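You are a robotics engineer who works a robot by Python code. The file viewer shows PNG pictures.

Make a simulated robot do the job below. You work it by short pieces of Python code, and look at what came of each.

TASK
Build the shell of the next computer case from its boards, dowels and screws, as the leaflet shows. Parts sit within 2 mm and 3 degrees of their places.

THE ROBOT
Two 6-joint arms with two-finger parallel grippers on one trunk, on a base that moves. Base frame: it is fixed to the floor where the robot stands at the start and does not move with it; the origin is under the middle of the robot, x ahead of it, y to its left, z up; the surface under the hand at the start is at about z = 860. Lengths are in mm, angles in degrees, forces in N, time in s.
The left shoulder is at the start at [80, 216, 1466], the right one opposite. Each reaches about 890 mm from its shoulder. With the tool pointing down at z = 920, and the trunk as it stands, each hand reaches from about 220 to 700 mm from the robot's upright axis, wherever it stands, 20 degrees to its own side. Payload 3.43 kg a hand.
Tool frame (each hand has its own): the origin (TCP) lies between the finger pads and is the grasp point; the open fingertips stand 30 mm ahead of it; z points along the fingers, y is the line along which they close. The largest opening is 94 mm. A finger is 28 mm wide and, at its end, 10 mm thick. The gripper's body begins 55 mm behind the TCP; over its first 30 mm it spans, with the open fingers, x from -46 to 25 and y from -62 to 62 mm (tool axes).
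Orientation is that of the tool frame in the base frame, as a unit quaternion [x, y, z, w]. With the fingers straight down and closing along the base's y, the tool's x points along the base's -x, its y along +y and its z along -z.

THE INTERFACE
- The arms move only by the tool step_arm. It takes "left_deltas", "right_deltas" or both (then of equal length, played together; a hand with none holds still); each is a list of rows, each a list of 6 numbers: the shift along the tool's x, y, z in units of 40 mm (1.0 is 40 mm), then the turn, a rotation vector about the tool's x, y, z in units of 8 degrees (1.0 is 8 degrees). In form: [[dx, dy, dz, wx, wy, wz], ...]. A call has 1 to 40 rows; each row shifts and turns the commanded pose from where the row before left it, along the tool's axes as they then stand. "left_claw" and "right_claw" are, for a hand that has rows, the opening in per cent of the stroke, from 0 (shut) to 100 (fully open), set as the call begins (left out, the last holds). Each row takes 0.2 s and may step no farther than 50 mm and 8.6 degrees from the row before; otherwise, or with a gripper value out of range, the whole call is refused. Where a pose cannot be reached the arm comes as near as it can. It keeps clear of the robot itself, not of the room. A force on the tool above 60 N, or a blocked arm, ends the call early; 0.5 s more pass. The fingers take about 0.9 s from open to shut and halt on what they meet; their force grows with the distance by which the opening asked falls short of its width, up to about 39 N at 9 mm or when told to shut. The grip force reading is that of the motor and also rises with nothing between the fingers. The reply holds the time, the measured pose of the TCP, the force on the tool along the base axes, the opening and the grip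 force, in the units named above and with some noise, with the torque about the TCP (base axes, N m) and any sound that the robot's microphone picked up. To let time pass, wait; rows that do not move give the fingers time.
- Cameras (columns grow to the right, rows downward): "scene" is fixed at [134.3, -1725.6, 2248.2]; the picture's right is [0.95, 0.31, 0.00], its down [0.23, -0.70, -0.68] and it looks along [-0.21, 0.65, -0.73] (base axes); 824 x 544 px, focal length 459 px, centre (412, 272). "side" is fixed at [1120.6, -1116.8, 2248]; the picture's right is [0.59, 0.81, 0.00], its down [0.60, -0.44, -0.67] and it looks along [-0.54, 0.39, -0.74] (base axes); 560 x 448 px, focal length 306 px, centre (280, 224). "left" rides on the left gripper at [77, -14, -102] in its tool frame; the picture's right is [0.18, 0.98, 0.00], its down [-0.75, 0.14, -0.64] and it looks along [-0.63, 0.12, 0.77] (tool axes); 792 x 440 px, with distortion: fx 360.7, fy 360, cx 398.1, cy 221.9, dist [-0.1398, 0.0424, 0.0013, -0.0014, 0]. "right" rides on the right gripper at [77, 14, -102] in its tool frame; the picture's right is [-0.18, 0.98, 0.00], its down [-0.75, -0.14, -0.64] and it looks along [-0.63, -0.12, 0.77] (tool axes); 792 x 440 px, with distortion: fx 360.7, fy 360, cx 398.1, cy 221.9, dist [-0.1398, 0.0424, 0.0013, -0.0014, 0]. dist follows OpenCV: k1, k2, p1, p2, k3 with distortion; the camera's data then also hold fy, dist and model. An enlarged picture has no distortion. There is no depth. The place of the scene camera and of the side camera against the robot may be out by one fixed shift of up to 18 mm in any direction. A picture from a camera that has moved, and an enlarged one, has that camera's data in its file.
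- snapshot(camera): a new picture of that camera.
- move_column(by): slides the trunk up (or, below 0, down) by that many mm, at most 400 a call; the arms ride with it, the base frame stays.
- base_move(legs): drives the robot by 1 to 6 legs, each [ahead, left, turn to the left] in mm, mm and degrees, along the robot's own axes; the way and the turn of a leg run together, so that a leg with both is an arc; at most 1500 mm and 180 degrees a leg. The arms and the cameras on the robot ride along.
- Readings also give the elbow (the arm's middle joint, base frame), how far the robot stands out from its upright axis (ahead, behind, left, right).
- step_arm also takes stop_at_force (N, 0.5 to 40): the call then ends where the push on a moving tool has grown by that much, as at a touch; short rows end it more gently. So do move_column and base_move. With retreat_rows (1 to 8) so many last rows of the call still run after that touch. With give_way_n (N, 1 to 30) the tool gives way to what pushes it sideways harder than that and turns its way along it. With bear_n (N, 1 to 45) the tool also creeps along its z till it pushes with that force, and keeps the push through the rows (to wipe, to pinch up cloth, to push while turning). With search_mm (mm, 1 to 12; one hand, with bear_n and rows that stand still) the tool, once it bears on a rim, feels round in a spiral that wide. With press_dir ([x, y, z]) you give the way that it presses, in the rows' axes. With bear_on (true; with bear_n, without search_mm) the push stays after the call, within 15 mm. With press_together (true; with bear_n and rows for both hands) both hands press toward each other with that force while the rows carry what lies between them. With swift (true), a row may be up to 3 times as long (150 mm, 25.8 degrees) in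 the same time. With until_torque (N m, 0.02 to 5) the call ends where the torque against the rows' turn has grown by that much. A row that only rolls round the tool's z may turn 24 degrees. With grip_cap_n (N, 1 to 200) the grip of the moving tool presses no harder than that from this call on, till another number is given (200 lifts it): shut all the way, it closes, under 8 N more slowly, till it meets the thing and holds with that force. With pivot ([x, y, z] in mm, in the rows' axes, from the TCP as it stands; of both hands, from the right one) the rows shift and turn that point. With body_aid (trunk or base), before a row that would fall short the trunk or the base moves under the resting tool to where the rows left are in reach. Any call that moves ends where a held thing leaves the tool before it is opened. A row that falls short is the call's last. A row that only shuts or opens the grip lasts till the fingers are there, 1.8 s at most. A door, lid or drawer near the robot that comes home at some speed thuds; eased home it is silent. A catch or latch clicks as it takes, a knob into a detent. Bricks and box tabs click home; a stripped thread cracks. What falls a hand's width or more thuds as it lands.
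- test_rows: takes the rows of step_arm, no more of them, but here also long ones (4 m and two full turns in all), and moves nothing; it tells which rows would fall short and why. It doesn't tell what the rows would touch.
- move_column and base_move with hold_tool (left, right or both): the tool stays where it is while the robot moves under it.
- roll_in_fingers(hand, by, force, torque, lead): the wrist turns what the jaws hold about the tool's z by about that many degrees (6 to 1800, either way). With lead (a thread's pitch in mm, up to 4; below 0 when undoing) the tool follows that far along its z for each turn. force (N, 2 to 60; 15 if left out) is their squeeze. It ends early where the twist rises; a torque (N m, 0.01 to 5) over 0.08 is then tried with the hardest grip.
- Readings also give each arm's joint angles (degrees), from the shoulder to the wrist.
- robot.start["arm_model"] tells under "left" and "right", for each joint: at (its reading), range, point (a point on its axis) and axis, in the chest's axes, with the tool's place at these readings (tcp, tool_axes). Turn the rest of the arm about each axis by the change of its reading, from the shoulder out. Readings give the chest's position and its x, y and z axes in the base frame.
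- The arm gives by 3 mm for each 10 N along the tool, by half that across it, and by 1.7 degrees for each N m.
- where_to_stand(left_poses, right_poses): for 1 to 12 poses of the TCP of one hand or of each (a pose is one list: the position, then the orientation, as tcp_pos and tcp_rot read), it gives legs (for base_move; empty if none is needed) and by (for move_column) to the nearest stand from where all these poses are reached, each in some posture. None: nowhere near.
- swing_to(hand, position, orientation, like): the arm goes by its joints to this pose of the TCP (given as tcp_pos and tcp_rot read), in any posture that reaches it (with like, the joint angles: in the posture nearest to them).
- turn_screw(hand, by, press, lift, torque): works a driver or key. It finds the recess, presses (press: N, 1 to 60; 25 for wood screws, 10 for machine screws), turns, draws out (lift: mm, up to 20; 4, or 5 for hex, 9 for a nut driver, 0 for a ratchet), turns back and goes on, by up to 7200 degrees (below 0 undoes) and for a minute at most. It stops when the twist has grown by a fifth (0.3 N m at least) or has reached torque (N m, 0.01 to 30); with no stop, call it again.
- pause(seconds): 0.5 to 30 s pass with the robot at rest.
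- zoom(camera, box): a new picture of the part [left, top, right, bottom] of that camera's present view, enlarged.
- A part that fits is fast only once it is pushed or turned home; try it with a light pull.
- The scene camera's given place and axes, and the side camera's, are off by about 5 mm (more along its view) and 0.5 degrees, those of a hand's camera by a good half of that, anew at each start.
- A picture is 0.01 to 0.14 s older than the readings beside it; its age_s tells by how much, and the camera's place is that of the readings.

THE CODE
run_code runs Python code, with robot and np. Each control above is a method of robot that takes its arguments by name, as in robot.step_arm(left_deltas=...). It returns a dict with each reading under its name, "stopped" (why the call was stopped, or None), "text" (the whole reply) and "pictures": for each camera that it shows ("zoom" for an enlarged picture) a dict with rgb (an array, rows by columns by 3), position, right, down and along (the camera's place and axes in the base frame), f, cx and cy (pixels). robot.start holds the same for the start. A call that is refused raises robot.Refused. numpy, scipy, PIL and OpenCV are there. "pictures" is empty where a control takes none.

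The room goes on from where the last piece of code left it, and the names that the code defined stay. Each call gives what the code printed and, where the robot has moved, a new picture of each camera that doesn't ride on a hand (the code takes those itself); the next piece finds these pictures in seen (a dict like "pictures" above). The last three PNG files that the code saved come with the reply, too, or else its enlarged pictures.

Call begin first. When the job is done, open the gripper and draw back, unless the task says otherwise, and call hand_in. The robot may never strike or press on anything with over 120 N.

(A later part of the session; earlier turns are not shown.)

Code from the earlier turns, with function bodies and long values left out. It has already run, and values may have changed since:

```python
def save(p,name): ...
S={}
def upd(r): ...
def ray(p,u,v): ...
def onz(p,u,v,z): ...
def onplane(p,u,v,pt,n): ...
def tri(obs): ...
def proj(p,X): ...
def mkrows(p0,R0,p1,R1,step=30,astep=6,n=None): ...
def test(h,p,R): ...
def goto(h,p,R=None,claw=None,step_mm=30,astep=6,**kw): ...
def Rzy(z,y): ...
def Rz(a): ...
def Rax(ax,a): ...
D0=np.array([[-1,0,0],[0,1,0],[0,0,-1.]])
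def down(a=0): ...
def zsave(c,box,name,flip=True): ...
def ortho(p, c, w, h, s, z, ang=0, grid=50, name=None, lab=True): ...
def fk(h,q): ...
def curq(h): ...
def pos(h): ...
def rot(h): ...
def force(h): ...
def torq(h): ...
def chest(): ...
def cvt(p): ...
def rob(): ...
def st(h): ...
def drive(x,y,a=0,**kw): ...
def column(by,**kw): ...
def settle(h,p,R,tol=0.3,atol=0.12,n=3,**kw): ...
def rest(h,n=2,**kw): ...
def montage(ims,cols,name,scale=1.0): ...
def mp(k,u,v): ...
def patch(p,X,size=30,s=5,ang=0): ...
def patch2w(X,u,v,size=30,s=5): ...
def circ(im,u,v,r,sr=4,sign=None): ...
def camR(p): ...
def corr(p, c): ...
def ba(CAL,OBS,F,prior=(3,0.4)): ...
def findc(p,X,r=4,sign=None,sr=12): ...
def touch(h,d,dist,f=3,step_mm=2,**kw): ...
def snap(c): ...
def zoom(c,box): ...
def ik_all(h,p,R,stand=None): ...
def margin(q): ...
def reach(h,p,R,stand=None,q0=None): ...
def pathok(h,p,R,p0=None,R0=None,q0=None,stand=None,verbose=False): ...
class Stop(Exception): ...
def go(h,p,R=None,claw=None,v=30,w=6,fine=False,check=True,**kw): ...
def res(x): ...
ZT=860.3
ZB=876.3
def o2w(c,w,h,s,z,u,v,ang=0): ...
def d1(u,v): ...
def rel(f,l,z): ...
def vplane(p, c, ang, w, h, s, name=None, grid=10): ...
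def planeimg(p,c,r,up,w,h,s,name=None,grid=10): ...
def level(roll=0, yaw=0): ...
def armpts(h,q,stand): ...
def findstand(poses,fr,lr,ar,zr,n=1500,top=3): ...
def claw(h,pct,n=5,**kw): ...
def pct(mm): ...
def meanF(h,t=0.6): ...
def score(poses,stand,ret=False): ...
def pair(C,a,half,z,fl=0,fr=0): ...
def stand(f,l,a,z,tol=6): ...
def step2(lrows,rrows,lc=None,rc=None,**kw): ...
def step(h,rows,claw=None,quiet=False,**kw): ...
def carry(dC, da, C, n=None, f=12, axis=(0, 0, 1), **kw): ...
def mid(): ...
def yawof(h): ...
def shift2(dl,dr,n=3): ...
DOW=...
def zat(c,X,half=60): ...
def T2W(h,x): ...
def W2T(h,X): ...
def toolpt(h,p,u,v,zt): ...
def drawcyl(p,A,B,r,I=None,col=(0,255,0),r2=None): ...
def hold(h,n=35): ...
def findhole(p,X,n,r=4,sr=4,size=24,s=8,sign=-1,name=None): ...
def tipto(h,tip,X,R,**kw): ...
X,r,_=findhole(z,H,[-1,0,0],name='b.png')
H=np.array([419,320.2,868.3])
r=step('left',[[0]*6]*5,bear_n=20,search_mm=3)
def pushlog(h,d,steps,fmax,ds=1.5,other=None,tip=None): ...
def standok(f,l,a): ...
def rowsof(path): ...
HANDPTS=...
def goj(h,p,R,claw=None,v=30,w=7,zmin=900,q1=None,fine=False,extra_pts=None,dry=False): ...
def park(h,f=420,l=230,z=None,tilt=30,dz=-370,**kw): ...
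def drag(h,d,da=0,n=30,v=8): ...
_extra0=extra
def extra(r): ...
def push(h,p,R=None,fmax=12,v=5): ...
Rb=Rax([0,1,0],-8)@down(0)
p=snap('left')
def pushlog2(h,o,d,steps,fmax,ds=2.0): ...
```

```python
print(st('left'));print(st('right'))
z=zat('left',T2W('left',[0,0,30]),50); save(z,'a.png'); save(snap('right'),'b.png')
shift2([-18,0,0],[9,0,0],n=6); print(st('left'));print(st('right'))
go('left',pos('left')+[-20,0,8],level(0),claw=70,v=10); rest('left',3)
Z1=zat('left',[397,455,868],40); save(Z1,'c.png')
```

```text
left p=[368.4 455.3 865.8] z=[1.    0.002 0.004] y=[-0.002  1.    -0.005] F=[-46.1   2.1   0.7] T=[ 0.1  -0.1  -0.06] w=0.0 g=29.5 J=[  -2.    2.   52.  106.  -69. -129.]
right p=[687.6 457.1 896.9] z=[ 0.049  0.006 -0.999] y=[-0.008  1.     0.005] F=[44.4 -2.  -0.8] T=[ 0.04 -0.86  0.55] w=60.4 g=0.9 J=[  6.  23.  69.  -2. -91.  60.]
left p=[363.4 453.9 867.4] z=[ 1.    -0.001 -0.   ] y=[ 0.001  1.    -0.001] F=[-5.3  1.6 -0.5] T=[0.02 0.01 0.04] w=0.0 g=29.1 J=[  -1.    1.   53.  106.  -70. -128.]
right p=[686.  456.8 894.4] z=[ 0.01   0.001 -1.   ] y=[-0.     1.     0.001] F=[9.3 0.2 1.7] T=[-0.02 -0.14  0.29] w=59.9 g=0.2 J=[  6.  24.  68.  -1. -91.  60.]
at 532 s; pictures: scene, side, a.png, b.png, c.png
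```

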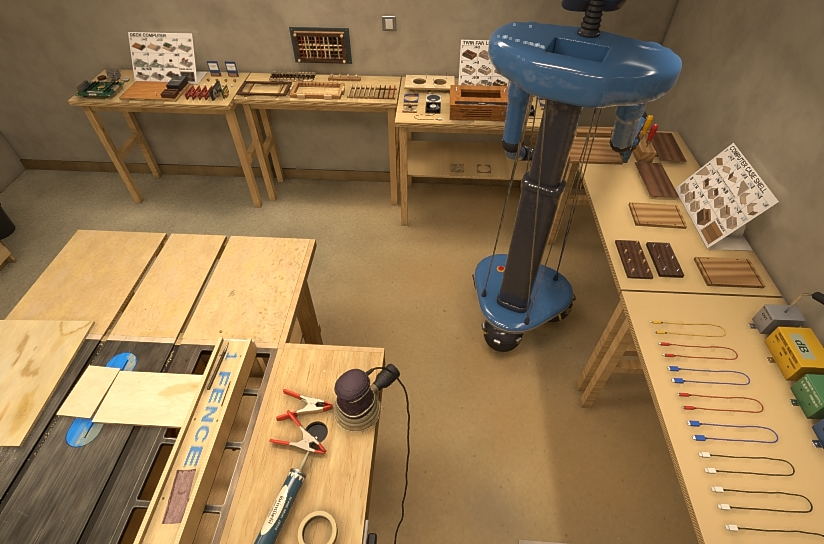

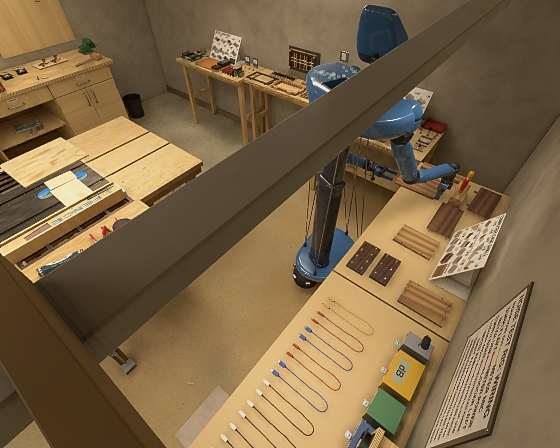

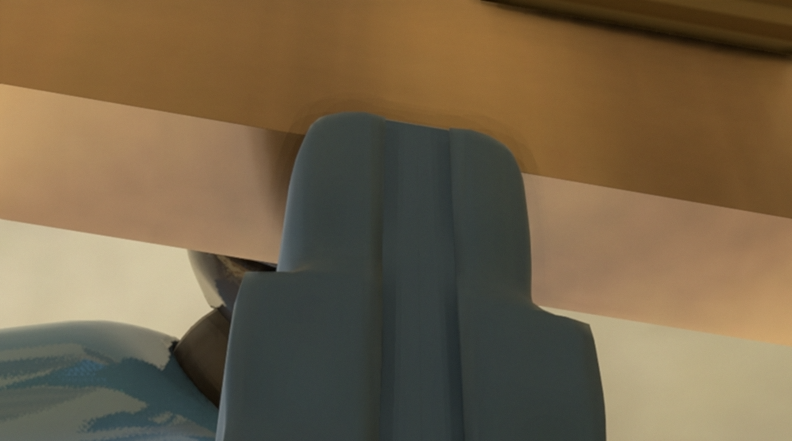

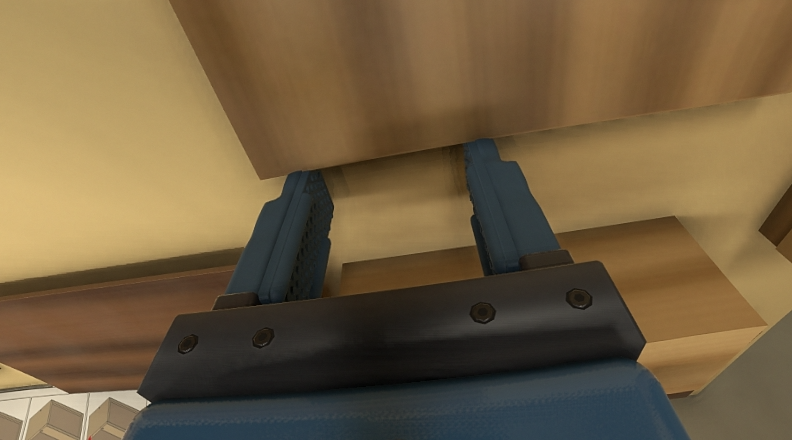

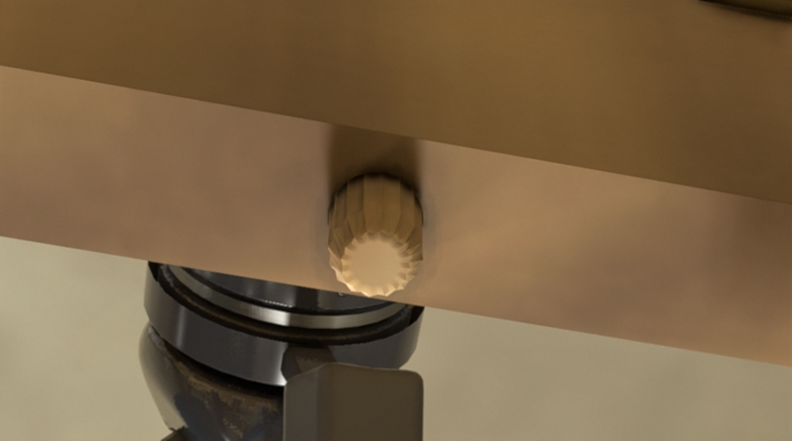

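```python
a=onz(Z1,376,132,ZT); b=onz(Z1,376,297,ZB); c=onz(Z1,374,265,868.3); print(a,b,c,(a[0]+b[0])/2-c[0])
go('left',[330,455,975],Rax([0,1,0],-15)@down(0),claw=100) if False else goj('left',[385,455,925],Rax([0,1,0],-5)@down(0),claw=100,zmin=880)
rest('left',3); Z2=zat('left',[400,455,868],40); ortho(Z2,[400,455],50,40,12,868.3,0,grid=5,name='a.png'); ortho(Z2,[400,455],50,40,12,ZB,0,grid=5,name='b.png')
```

```text
[397.445 452.014 860.3  ] [399.829 454.782 876.3  ] [389.455 453.286 868.3  ] 9.181700885863506
Traceback (most recent call last):
  File "code65", line 3, in <module>
    go('left',[330,455,975],Rax([0,1,0],-15)@down(0),claw=100) if False else goj('left',[385,455,925],Rax([0,1,0],-5)@down(0),claw=100,zmin=880)
                                                                             ~~~^^^^^^^^^^^^^^^^^^^^^^^^^^^^^^^^^^^^^^^^^^^^^^^^^^^^^^^^^^^^^^^^
  File "code60", line 24, in goj
    if zlo<zmin: raise Stop(f'{h} path too low: {zlo:.0f}')
                 ^^^^^^^^^^^^^^^^^^^^^^^^^^^^^^^^^^^^^^^^^^
Stop: left path too low: 841
at 532 s; pictures: none, as the robot has not moved
```

```python
go('left',[320,455,930],level(0),claw=100); goj('left',[390,455,935],Rax([0,1,0],-5)@down(0),zmin=885)
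rest('left',3); Z2=zat('left',[400,455,868],40); montage([ortho(Z2,[400,455],50,40,12,868.3,0,grid=5),ortho(Z2,[400,455],50,40,12,ZB,0,grid=5)],2,'a.png')
```

```text
at 538 s; pictures: scene, side, a.png
```

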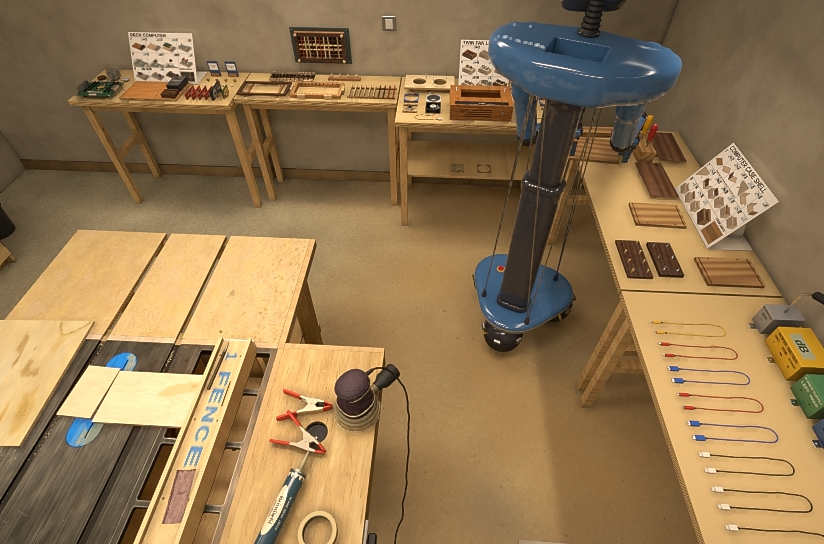

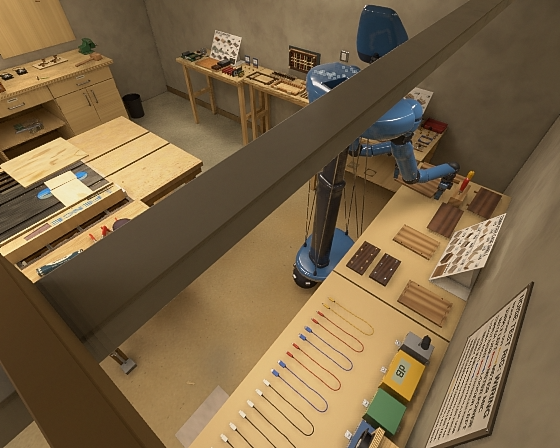

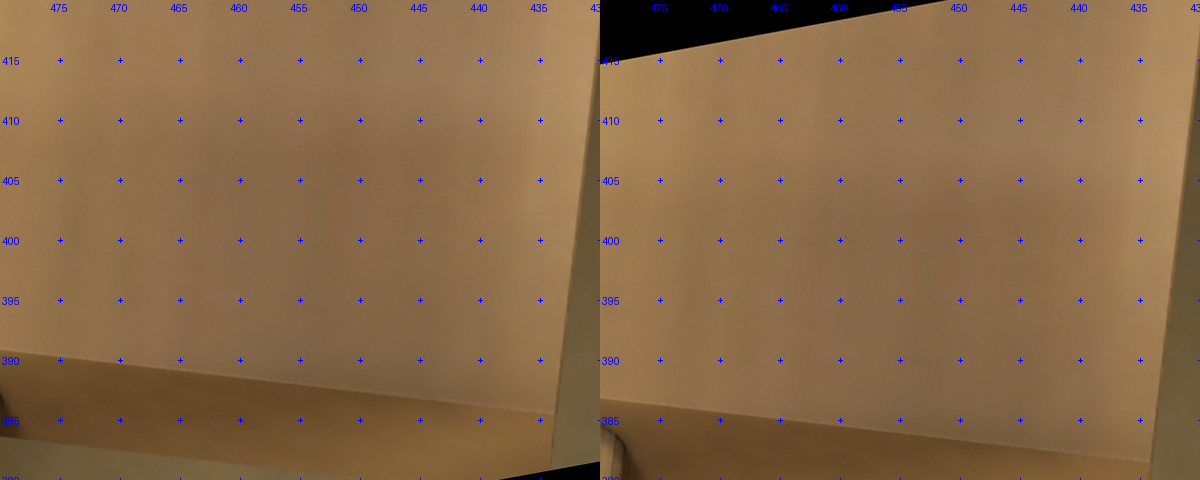

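```python
print(st('right')); p=snap('right'); ortho(p,[660,515],320,140,3,ZB,0,grid=10,name='a.png')
go('left',[370,540,975],Rax([0,1,0],-12)@down(0)); rest('left',2)
p=snap('left'); ortho(p,[440,540],320,180,3,ZB,0,grid=10,name='b.png')
```

```text
right p=[682.6 454.8 891.9] z=[ 0.004 -0.003 -1.   ] y=[ 0.004  1.    -0.003] F=[-1.  -0.6 -1. ] T=[-0.01 -0.03  0.02] w=60.0 g=0.1 J=[  6.  24.  68.  -0. -92.  60.]
at 540 s; pictures: scene, side, a.png, b.png
```

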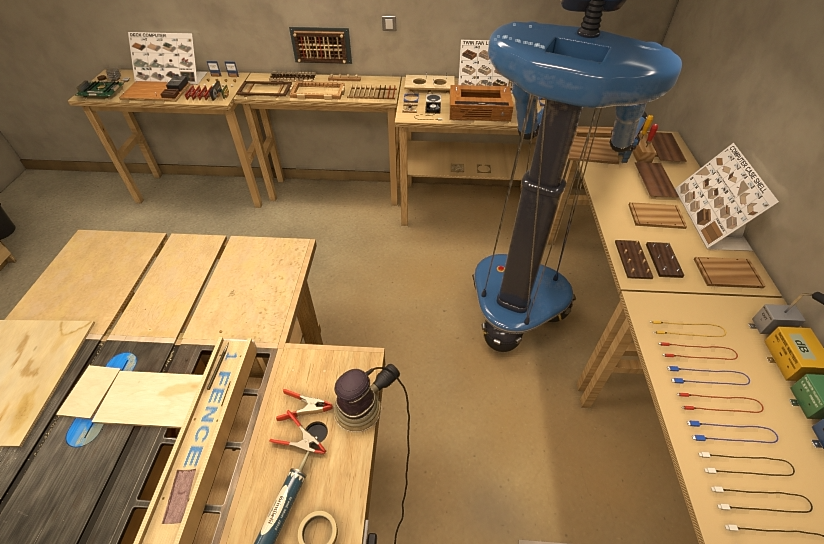

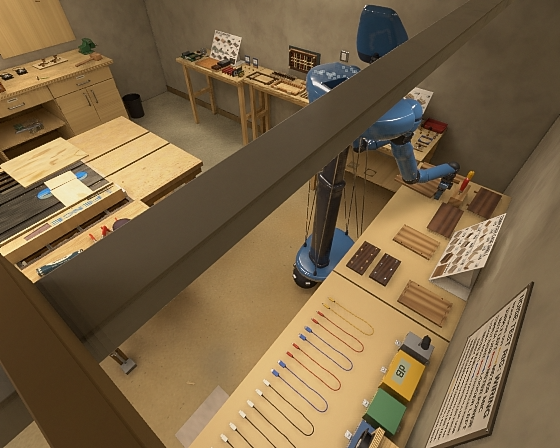

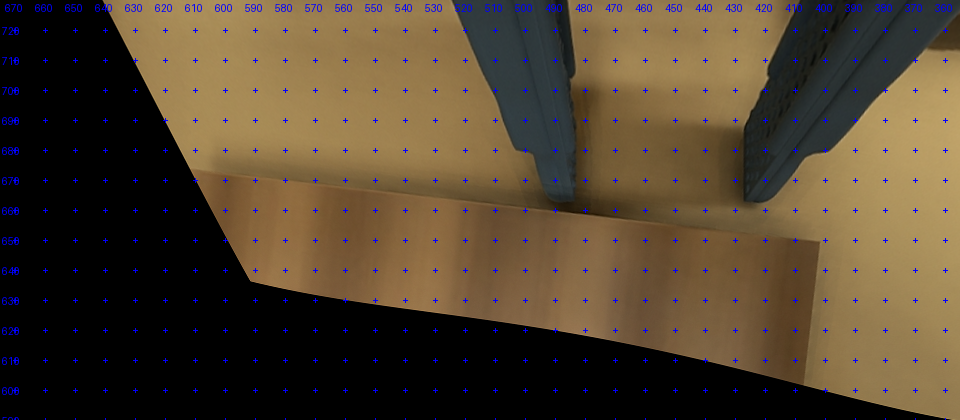

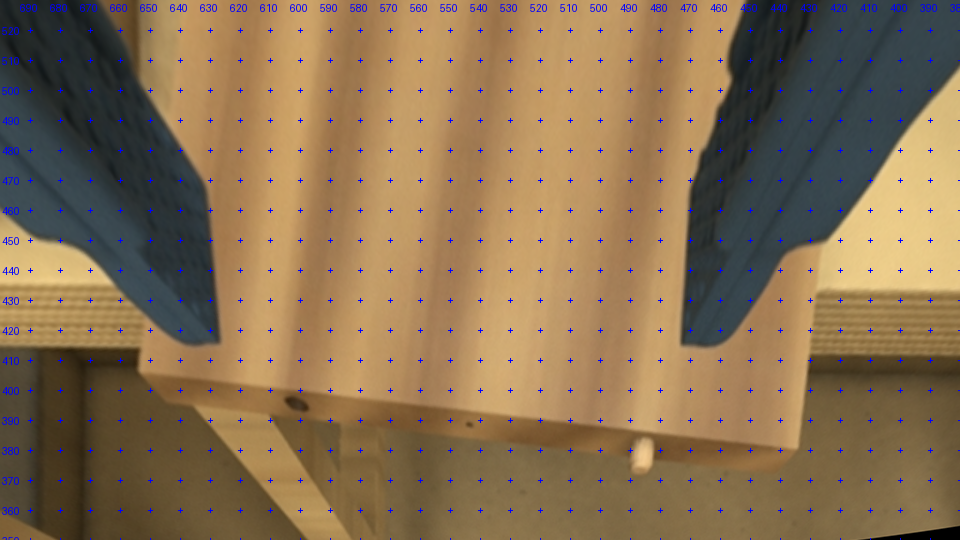

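```python
_goj=goj
def mv(h,p,R,claw=None,v=30,w=7,zmin=915,fine=False,**kw):
    p=np.array(p,float)
    if pathok(h,p,R)[0]: return go(h,p,R,claw,v,w,fine=fine)
    # joint-space fall-back, checked against everything beyond f=340
    c,C=chest(); q0=min(ik_all(h,pos(h),rot(h)),key=lambda q:np.abs(q-curq(h)).sum()); q1=reach(h,p,R,q0=q0)
    if q1 is None: raise Stop(f'{h} cannot reach {p}')
    X=np.concatenate([(lambda a,b,_:(C@a+c)+HANDPTS@(C@b).T)(*fk(h,q0+(q1-q0)*t)) for t in np.linspace(0,1,30)])
    o=X[X[:,0]>340]
    if len(o) and o[:,2].min()<zmin: raise Stop(f'{h} joint path too low {o[:,2].min():.0f}')
    print(f'  ({h}: joint path, box {X.min(0).round()} {X.max(0).round()})')
    _goj(h,p,R,claw,v,w,zmin=0,fine=fine)
def park(h,f=420,l=230,z=None,tilt=30,dz=-370,**kw):
    sg=1 if h=='left' else -1
    if z is None: z=S['chest position'][2]+dz
    mv(h,rel(f,sg*l,z),Rz(rob()[2])@Rax([0,1,0],-tilt)@D0,**kw)
go('right',[700,455,894],down(0),v=10); go('right',[700,525,894],down(0),v=15)
go('left',[365,540,930],down(0),claw=pct(60)); go('left',[365,540,893],down(0),v=10)
push('left',[394,538,893],down(0))
go('left',pos('left')+[-8,0,0],v=5); go('left',[370,538,940],down(0),v=15); go('left',[370,528,975],Rax([0,1,0],-12)@down(0),claw=100); rest('left',2)
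p=snap('left'); ortho(p,[440,530],320,180,3,ZB,0,grid=10,name='b.png')
```

```text
left p=[393.6 538.2 895.1] z=[ 0.  0. -1.] y=[0.002 1.    0.   ] F=[-1.3  0.2 -0.7] T=[ 0.02  0.05 -0.05] w=60.2 g=0.0 J=[-22.  22.  71.   0. -93. -43.]
at 549 s; pictures: scene, side, b.png
```

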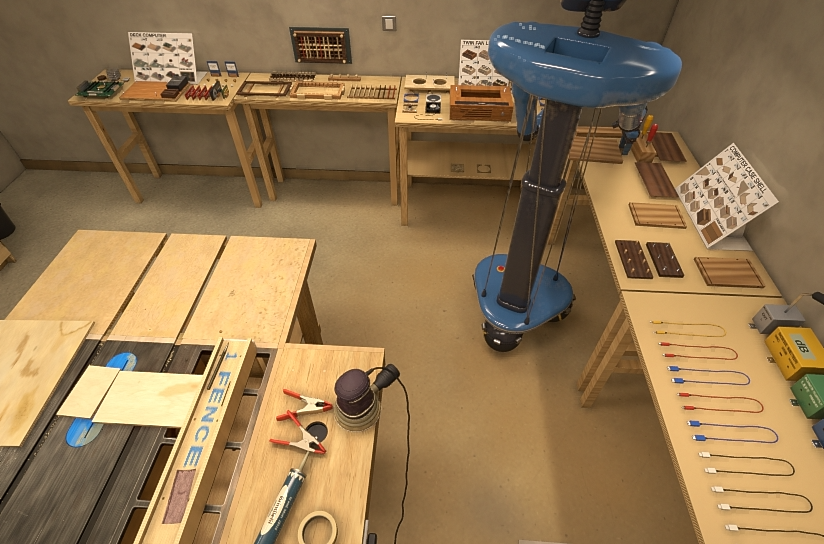

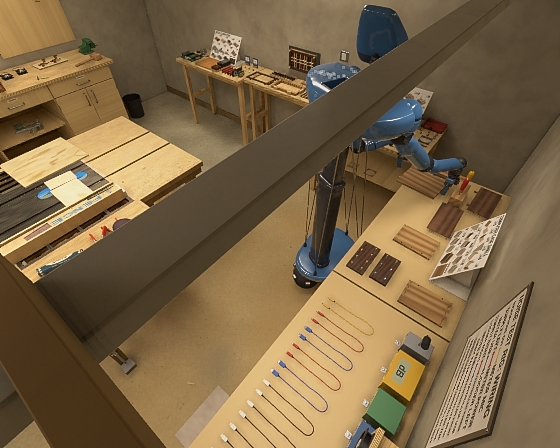

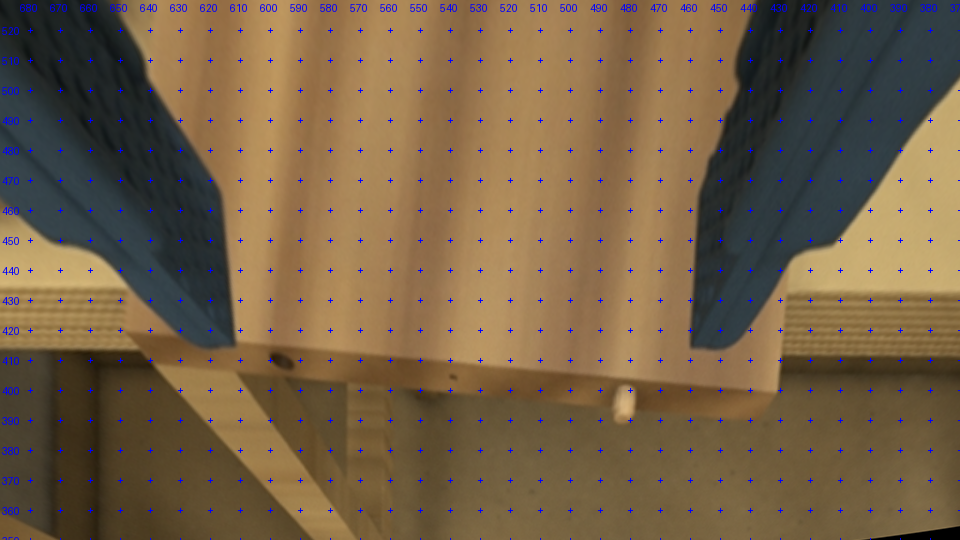

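```python
def place_pair(C,a,half,z,**kw):
    for h,p,R in pair(C,a,half,z): go(h,p,R,**kw)
a0=-5.1; u=Rz(a0)@np.array([1,0,0.]); Cb=np.array([409.7,540,0])+134*u
go('left',np.r_[(Cb-u*165)[:2],935],down(a0),claw=pct(60)); 
go('right',np.r_[(Cb+u*157)[:2],894],down(a0),v=5,w=2)
go('left',np.r_[(Cb-u*155)[:2],894],down(a0),v=10)
carry([0,0,0],0,mid(),n=4,f=10); m=mid(); print(m)
carry([540-m[0],520-m[1],0],0-yawof('left'),m,n=5,f=10); print(st('left'));print(st('right'))
def unsqueeze(d=8):
    u=pos('left')-pos('right');u[2]=0;u/=np.linalg.norm(u); shift2(u*d,-u*d,n=4); print(force('left').round(1),force('right').round(1))
unsqueeze()
go('left',pos('left')+[-5,0,45],down(0),v=15); go('left',[392,460,940],Rax([0,1,0],-5)@down(0),claw=100); rest('left',3)
Z2=zat('left',[400,460,868],40); montage([ortho(Z2,[403,460],50,40,12,868.3,0,grid=5),ortho(Z2,[403,460],50,40,12,ZB,0,grid=5)],2,'a.png')
p=snap('left'); ortho(p,[440,520],320,180,3,ZB,0,grid=10,name='b.png')
```

```text
[545.362 527.879 894.9  ]
left p=[390.3 520.8 893.3] z=[-0.007 -0.005 -1.   ] y=[ 0.006  1.    -0.005] F=[-10.6   0.8   0.6] T=[ 0.05  0.17 -0.18] w=59.6 g=0.0 J=[-24.  20.  74.  -0. -94. -42.]
right p=[688.1 520.5 896.5] z=[ 0.018  0.001 -1.   ] y=[0.006 1.    0.002] F=[11.9  1.6 -2.3] T=[-0.13 -0.25 -0.11] w=60.0 g=0.1 J=[  3.  36.  47.  -1. -83.  63.]
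[-1.3 -0.4  0.6] [-0.7 -0.5 -0.5]
at 559 s; pictures: scene, side, a.png, b.png
```

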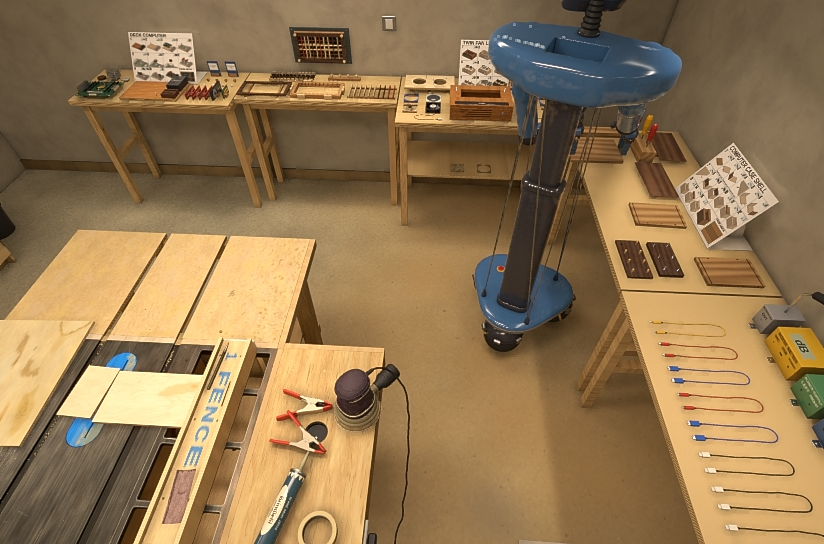

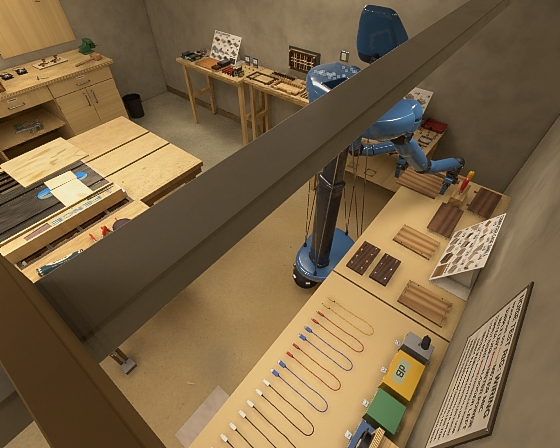

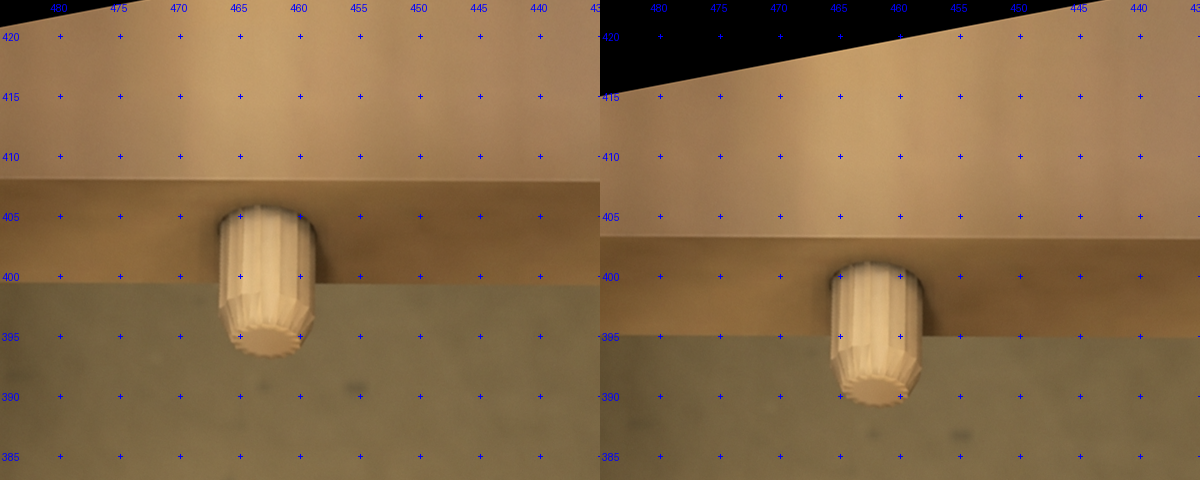

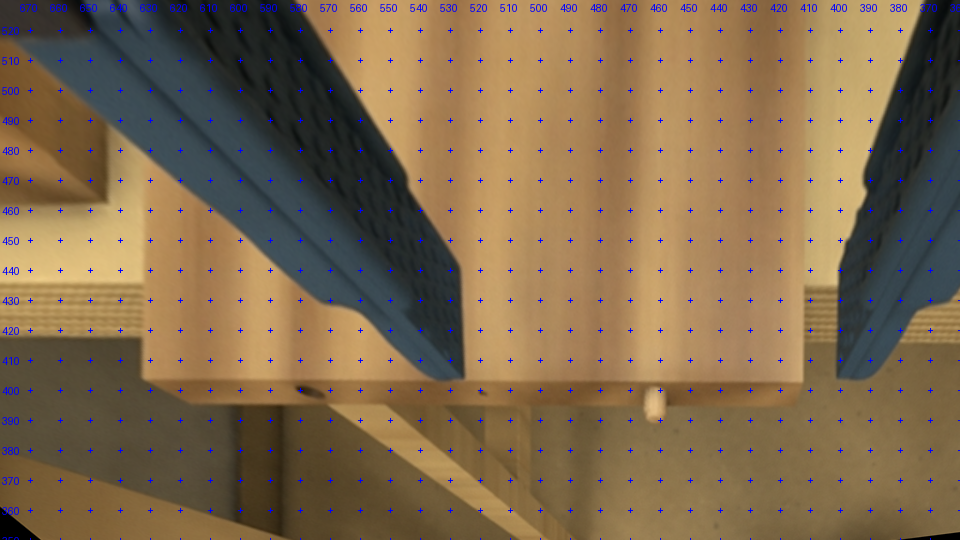

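```python
go('right',pos('right')+[0,0,40],down(0),v=15); go('right',[620,480,960],Rax([0,1,0],-10)@down(30),w=8)
park('right'); park('left')
DOW=[d+np.array([2.2,0.8,0]) if d[0]<530 else d+np.array([1.0,0.5,0]) for d in DOW]
def travel(f,l,a,z):
    # back away from the bench first, run along it, then close in
    p=rob(); dz=z-S['chest position'][2]
    if dz>3: column(min(dz,S['trunk travel left (down, up)'][1]-1))
    if abs(l-p[1])>150 or abs(a-p[2])>20:
        fm=min(p[0],f,80)
        if p[0]>fm+15: drive(fm,p[1],p[2])
        drive(fm,l,a)
    stand(f,l,a,z)
def fetch_dowel(i,h='left',grip=9,xo=5):
    d=DOW[i]
    mv(h,d+[xo,0,60],down(0),claw=pct(36),w=8)
    go(h,d+[xo,0,30-grip+12],down(0),v=15,fine=True); rest(h,1)
    z=zat(h,d,45); X,r,I=findhole(z,d,[0,0,1],r=2.8,sr=2.5,sign=None); print('dowel seen',X,r)
    if abs(r-2.8)<0.5: d=X
    go(h,d+[xo,0,30-grip],down(0),v=6,fine=True)
    claw(h,0,6); a=W2T(h,d); print(st(h),a)
    go(h,pos(h)+[0,0,20],v=4,stop_at_force=8); go(h,pos(h)+[0,0,40],v=15)
    z=zat(h,T2W(h,[xo,0,35]),50); 
    J=drawcyl(z,T2W(h,[a[0],0.5,a[2]]),T2W(h,[a[0],0,a[2]+27.5]),2.8,r2=4); J.paste(I,(0,0)); J.save('a.png')
    return np.array([a[0],0,a[2]+30]),z
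travel(30,-520,0,1470)
TIP,z=fetch_dowel(1); print(TIP)
```

```text
col None  1470.2
drive None  [29.5 42.1 65.9]
drive None  [  26.4 -516.6    0.2]
drive None  [  27.4 -517.1    0. ]
dowel seen [ 503.939 -270.97   890.3  ] 2.8239694829215276
left p=[ 509.8 -273.3  909.8] z=[ 0.003  0.006 -1.   ] y=[-0.     1.     0.006] F=[1.  1.2 1.4] T=[ 0.08 -0.02  0.02] w=6.2 g=39.6 J=[  4.   7.  89.  -0. -96.  -4.] [ 5.943  2.22  19.496]
[ 5.943  0.    49.496]
at 592 s; pictures: scene, side, a.png
```

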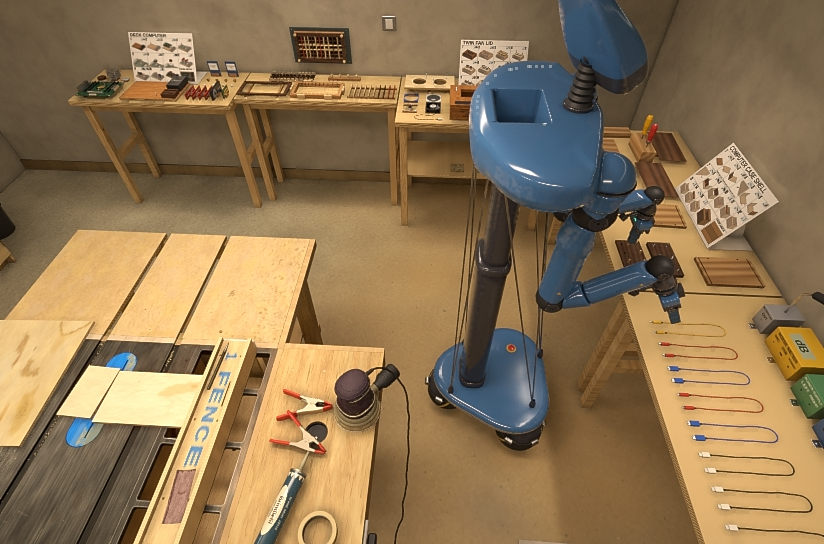

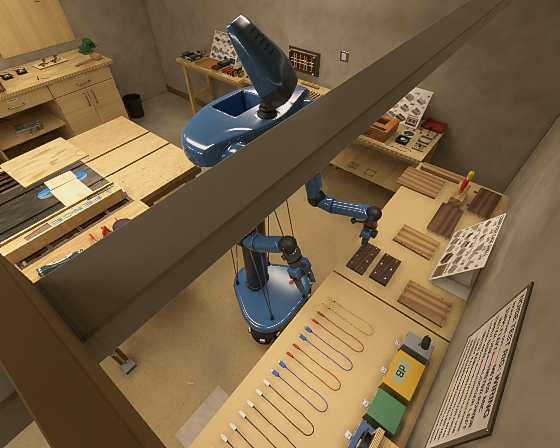

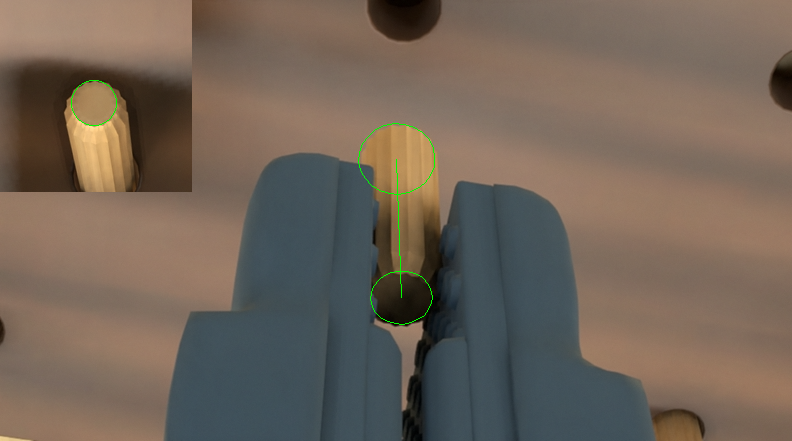

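```python
SB=(200,40,66,1435)
park('left'); travel(*SB)
def back(far,l,a=0,opening=60,gap=1.0):
    R=down(a); u=Rz(a)@np.array([1,0,0.]); p=np.array([far,l,0])+u*14
    mv('right',p+u*(-40)+[0,0,945],Rax([0,1,0],-5)@R,claw=pct(opening),w=8); go('right',p+u*9+[0,0,925],R,v=15,fine=1.2)
    go('right',p+u*9+[0,0,894],R,v=6,stop_at_force=4); go('right',p+u*gap+[0,0,893.5],R,v=3); print(st('right'))
back(671.5,582)
mv('left',[300,560,900],level(0)); 
H=np.array([403.5,582,868.3]); tipto('left',TIP,H+[-14,0,8],level(0),fine=True); rest('left',2)
z=zat('left',H,45); X,r,I=findhole(z,H,[-1,0,0]); print(X,r); save(z,'a.png')
```

```text
drive None  [30.  35.3 66.2]
drive None  [196.6  40.7  66.4]
col None  1438.5
Traceback (most recent call last):
  File "code71", line 8, in <module>
    back(671.5,582)
    ~~~~^^^^^^^^^^^
  File "code71", line 6, in back
    mv('right',p+u*(-40)+[0,0,945],Rax([0,1,0],-5)@R,claw=pct(opening),w=8); go('right',p+u*9+[0,0,925],R,v=15,fine=1.2)
                                                                             ~~^^^^^^^^^^^^^^^^^^^^^^^^^^^^^^^^^^^^^^^^^
  File "code24", line 24, in go
    if not ok: raise Stop(f'{h} to {p}: {m}')
               ^^^^^^^^^^^^^^^^^^^^^^^^^^^^^^
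Stop: right to [694.5 582.  925. ]: stretched at 1.00
at 607 s; pictures: scene, side
```

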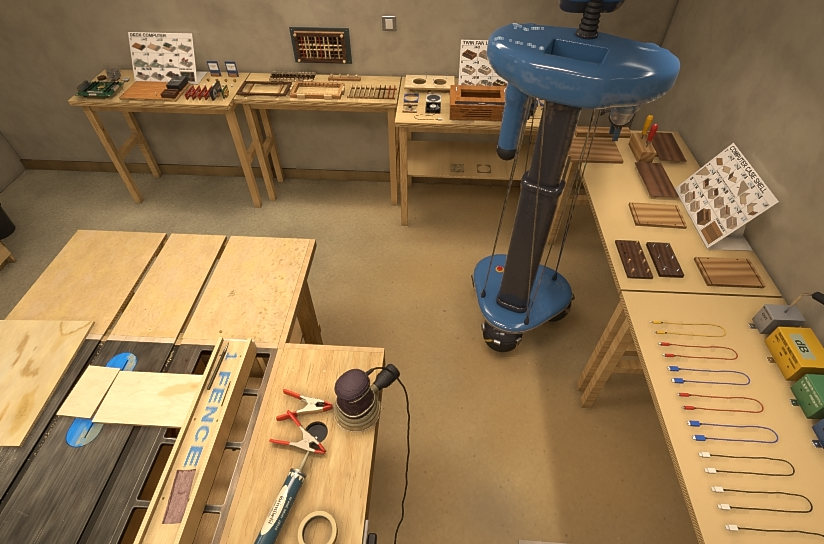

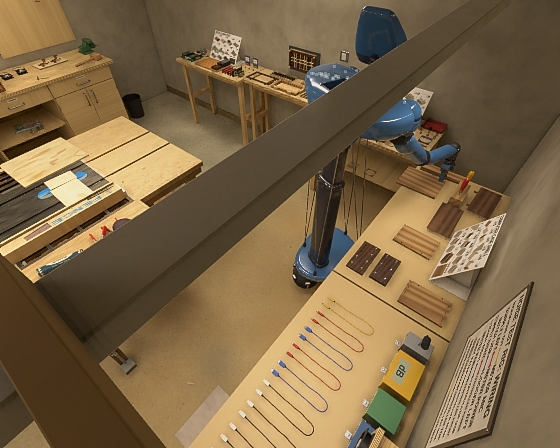

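```python
go('right',[640,510,965],Rax([0,1,0],-8)@down(0))
SB=(205,85,66,1412); stand(*SB)
back(671.5,582)
mv('left',[300,560,900],level(0)); 
H=np.array([403.5,582,868.3]); tipto('left',TIP,H+[-14,0,8],level(0),fine=True); rest('left',2)
z=zat('left',H,45); X,r,I=findhole(z,H,[-1,0,0]); print(X,r); save(z,'a.png'); print(st('left'))
```

```text
drive None  [208.7  85.2  66.2]
col None  1413.6
right p=[687.4 582.1 894.3] z=[ 0.001  0.006 -1.   ] y=[-0.     1.     0.006] F=[3.5 0.1 3.5] T=[-0.11 -0.09  0.08] w=60.0 g=0.1 J=[  2.  38.  50.   0. -87.  64.]
[403.5   581.874 869.711] 4.063302572951989
left p=[340.9 581.  882.7] z=[1.    0.004 0.002] y=[-0.004  1.     0.003] F=[0.3 0.6 0.1] T=[0.02 0.04 0.  ] w=6.2 g=38.8 J=[   8.    7.   56.   97.  -76. -118.]
at 625 s; pictures: scene, side, a.png
```

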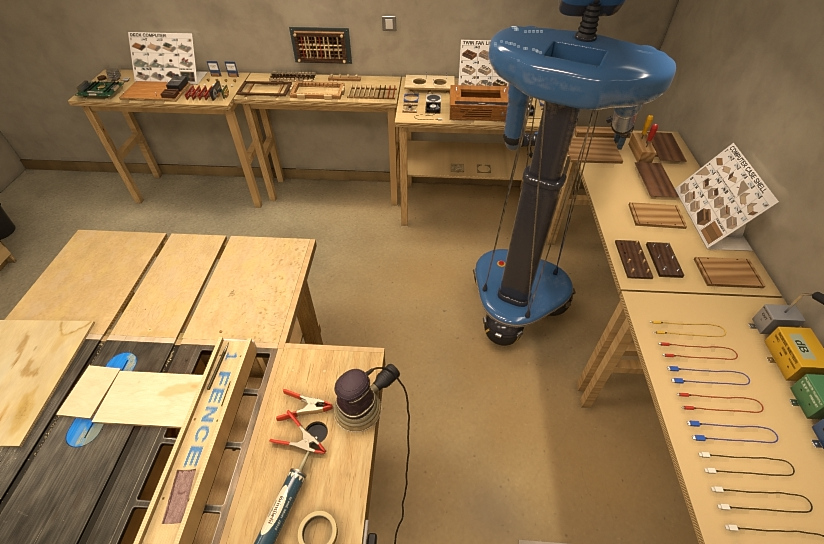

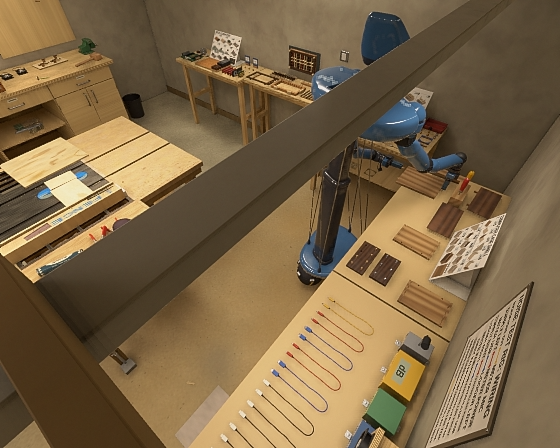

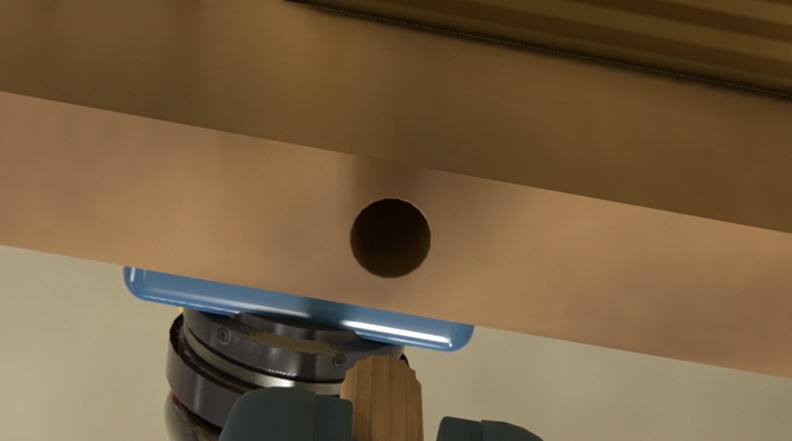

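```python
H=np.array([401.5,581.9,868.8])
tipto('left',TIP,H+[-4,0,0],level(0),fine=0.7); print(T2W('left',TIP))
r=step('left',[[0]*6]*5,bear_n=17,search_mm=3); print(T2W('left',TIP),st('left')); print(st('right'))
z=zat('left',H,45); save(z,'a.png')
```

```text
[396.26  581.876 867.927]
  >> the left tool went since the first touch: [11.2, 3.3, -0.4] | stopped in row 5 (left hand): it sank and bears again, or is held from two sides; the commanded pose is now the measured one
[416.682 581.331 865.641] left p=[367.3 581.5 872.6] z=[ 1.    -0.004 -0.021] y=[ 0.004  1.    -0.004] F=[ 0.9 -0.1  0. ] T=[0.05 0.02 0.01] w=6.2 g=38.5 J=[   4.   10.   51.   99.  -73. -120.]
right p=[689.1 581.1 893.6] z=[ 0.018  0.002 -1.   ] y=[-0.     1.     0.002] F=[ 0.3 -0.5  0.2] T=[0. 0. 0.] w=60.0 g=0.1 J=[  2.  38.  50.  -1. -87.  64.]
at 634 s; pictures: scene, side, a.png
```

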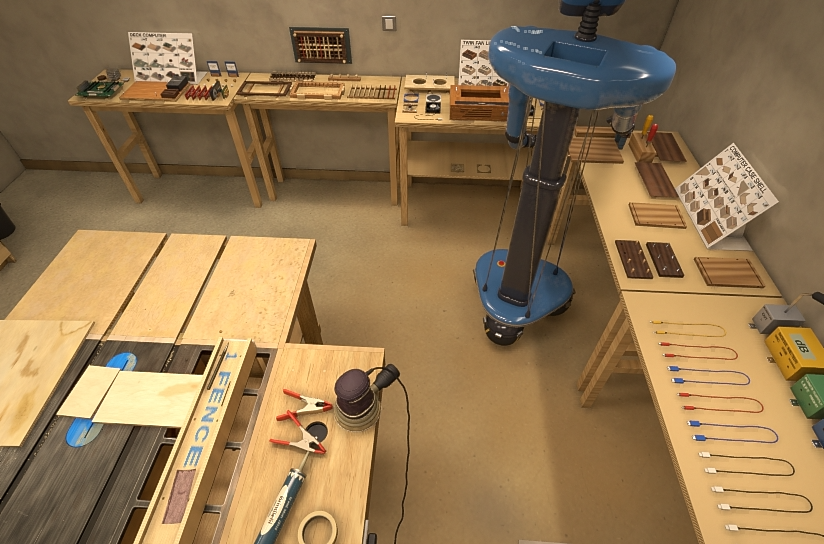

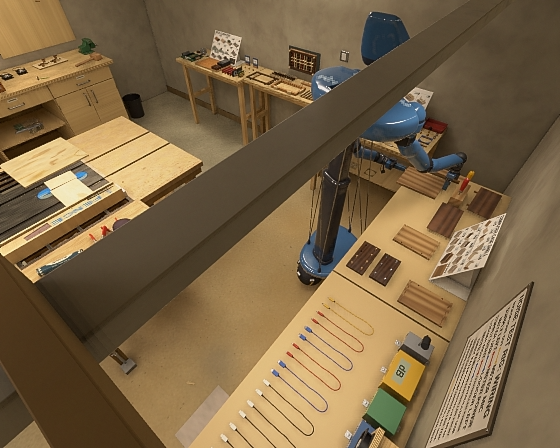

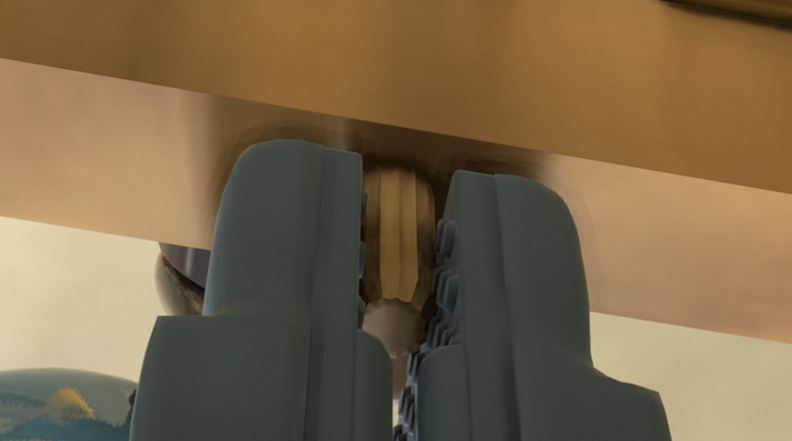

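```python
def squeeze_to(fmax,ds=2.5,n=22,show=True):
    d=np.array([1,0,0.]); log=[]
    for i in range(n):
        r=step2(*[[list(rot(k).T@d*(ds if k=='left' else -ds*0.45)/40)+[0,0,0]]+[[0]*6]*2 for k in('left','right')])
        f=-force('left')@d; g=(T2W('right',[0,0,22])-T2W('left',[0,0,30]))@d; log.append((round(f),round(g,1)))
        if r['stopped'] or f>fmax: break
    print('force,gap',[(int(a),float(b)) for a,b in log]); return log
def relax():
    # both hands give way until the squeeze is gone
    for i in range(8):
        f=-force('left')[0]
        if f<2.5 and force('right')[0]<2.5: break
        k=max(f,force('right')[0],5)*0.8
        step2(*[[list(rot(h).T@np.array([s*k,0,0])/40/2)+[0,0,0]]*2+[[0]*6]*2 for h,s in(('left',-0.33),('right',0.2))])
claw('left',40,4); go('left',[340,581.5,868.3],level(0),v=10); claw('left',0,4); go('left',[348,581.7,868.3],level(0),fine=True)
touch('left',[1,0,0],20,3,1); print(st('left'))
squeeze_to(49); print(st('left')); print(st('right')); relax(); print(st('left')); print(st('right'))
```

```text
>> stopped in row 8 (left hand): touch
left p=[355.1 583.  866.4] z=[1.    0.002 0.001] y=[-0.002  1.    -0.004] F=[-0.1  1.   0. ] T=[ 0.04 -0.   -0.01] w=0.0 g=28.5 J=[   6.   11.   48.  100.  -75. -122.]
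force,gap [(6, 304.0), (10, 305.8), (14, 305.9), (19, 304.1), (21, 302.7), (23, 302.0), (27, 300.6), (29, 298.9), (33, 298.2), (34, 298.8), (37, 296.4), (41, 292.2), (46, 292.3), (48, 291.3), (51, 290.3)]
left p=[373.9 581.9 865.3] z=[1.    0.006 0.006] y=[-0.006  1.    -0.007] F=[-51.3  -2.1   3.8] T=[ 0.01 -0.22 -0.14] w=0.0 g=28.8 J=[   3.   12.   45.  102.  -73. -124.]
right p=[692.6 580.  898.7] z=[ 0.071  0.002 -0.997] y=[0.006 1.    0.003] F=[51.9 -0.8  0.9] T=[-0.25 -1.02  0.24] w=60.2 g=0.8 J=[  2.  36.  52.  -4. -87.  65.]
left p=[365.8 582.2 866.8] z=[ 1.     0.001 -0.   ] y=[-0.001  1.    -0.003] F=[ 0.1  0.4 -0.6] T=[ 0.02  0.03 -0.01] w=0.0 g=28.7 J=[   4.   11.   47.  100.  -74. -123.]
right p=[689.3 580.5 893.5] z=[ 0.016  0.002 -1.   ] y=[-0.     1.     0.002] F=[ 2.1 -0.5  1. ] T=[-0.03 -0.03  0.06] w=60.1 g=0.2 J=[  2.  38.  50.  -1. -87.  64.]
at 659 s; pictures: scene, side
```

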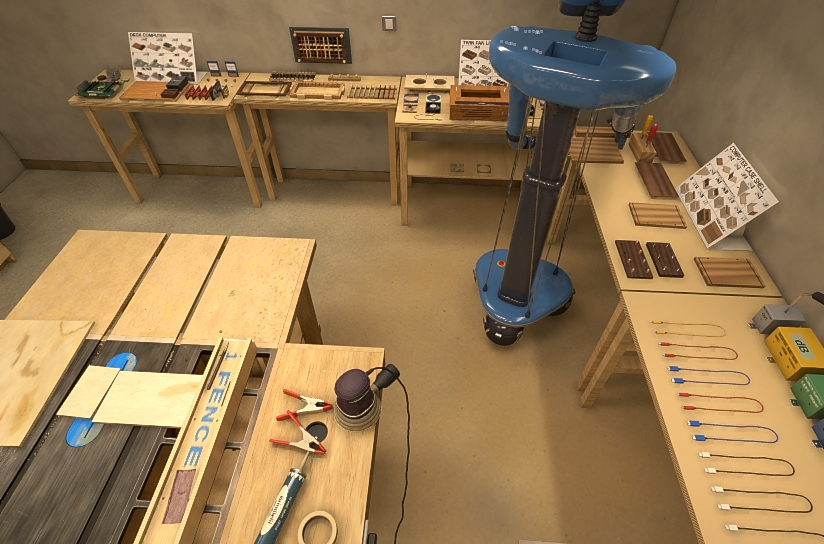

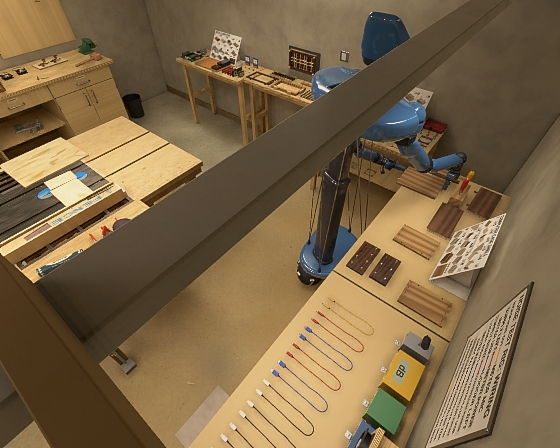

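```python
go('left',[335,582,875],level(0),v=10); go('left',[320,560,945],level(0),claw=100); go('left',[350,560,945],Rax([0,1,0],-40)@down(0))
ims=[]
for l in (582,462):
    go('left',[392,l,940],Rax([0,1,0],-5)@down(0)); rest('left',3)
    Z2=zat('left',[402,l,868],40); ims.append(ortho(Z2,[403,l],50,40,12,868.3,0,grid=5))
montage(ims,2,'a.png')
```

```text
at 668 s; pictures: scene, side, a.png
```

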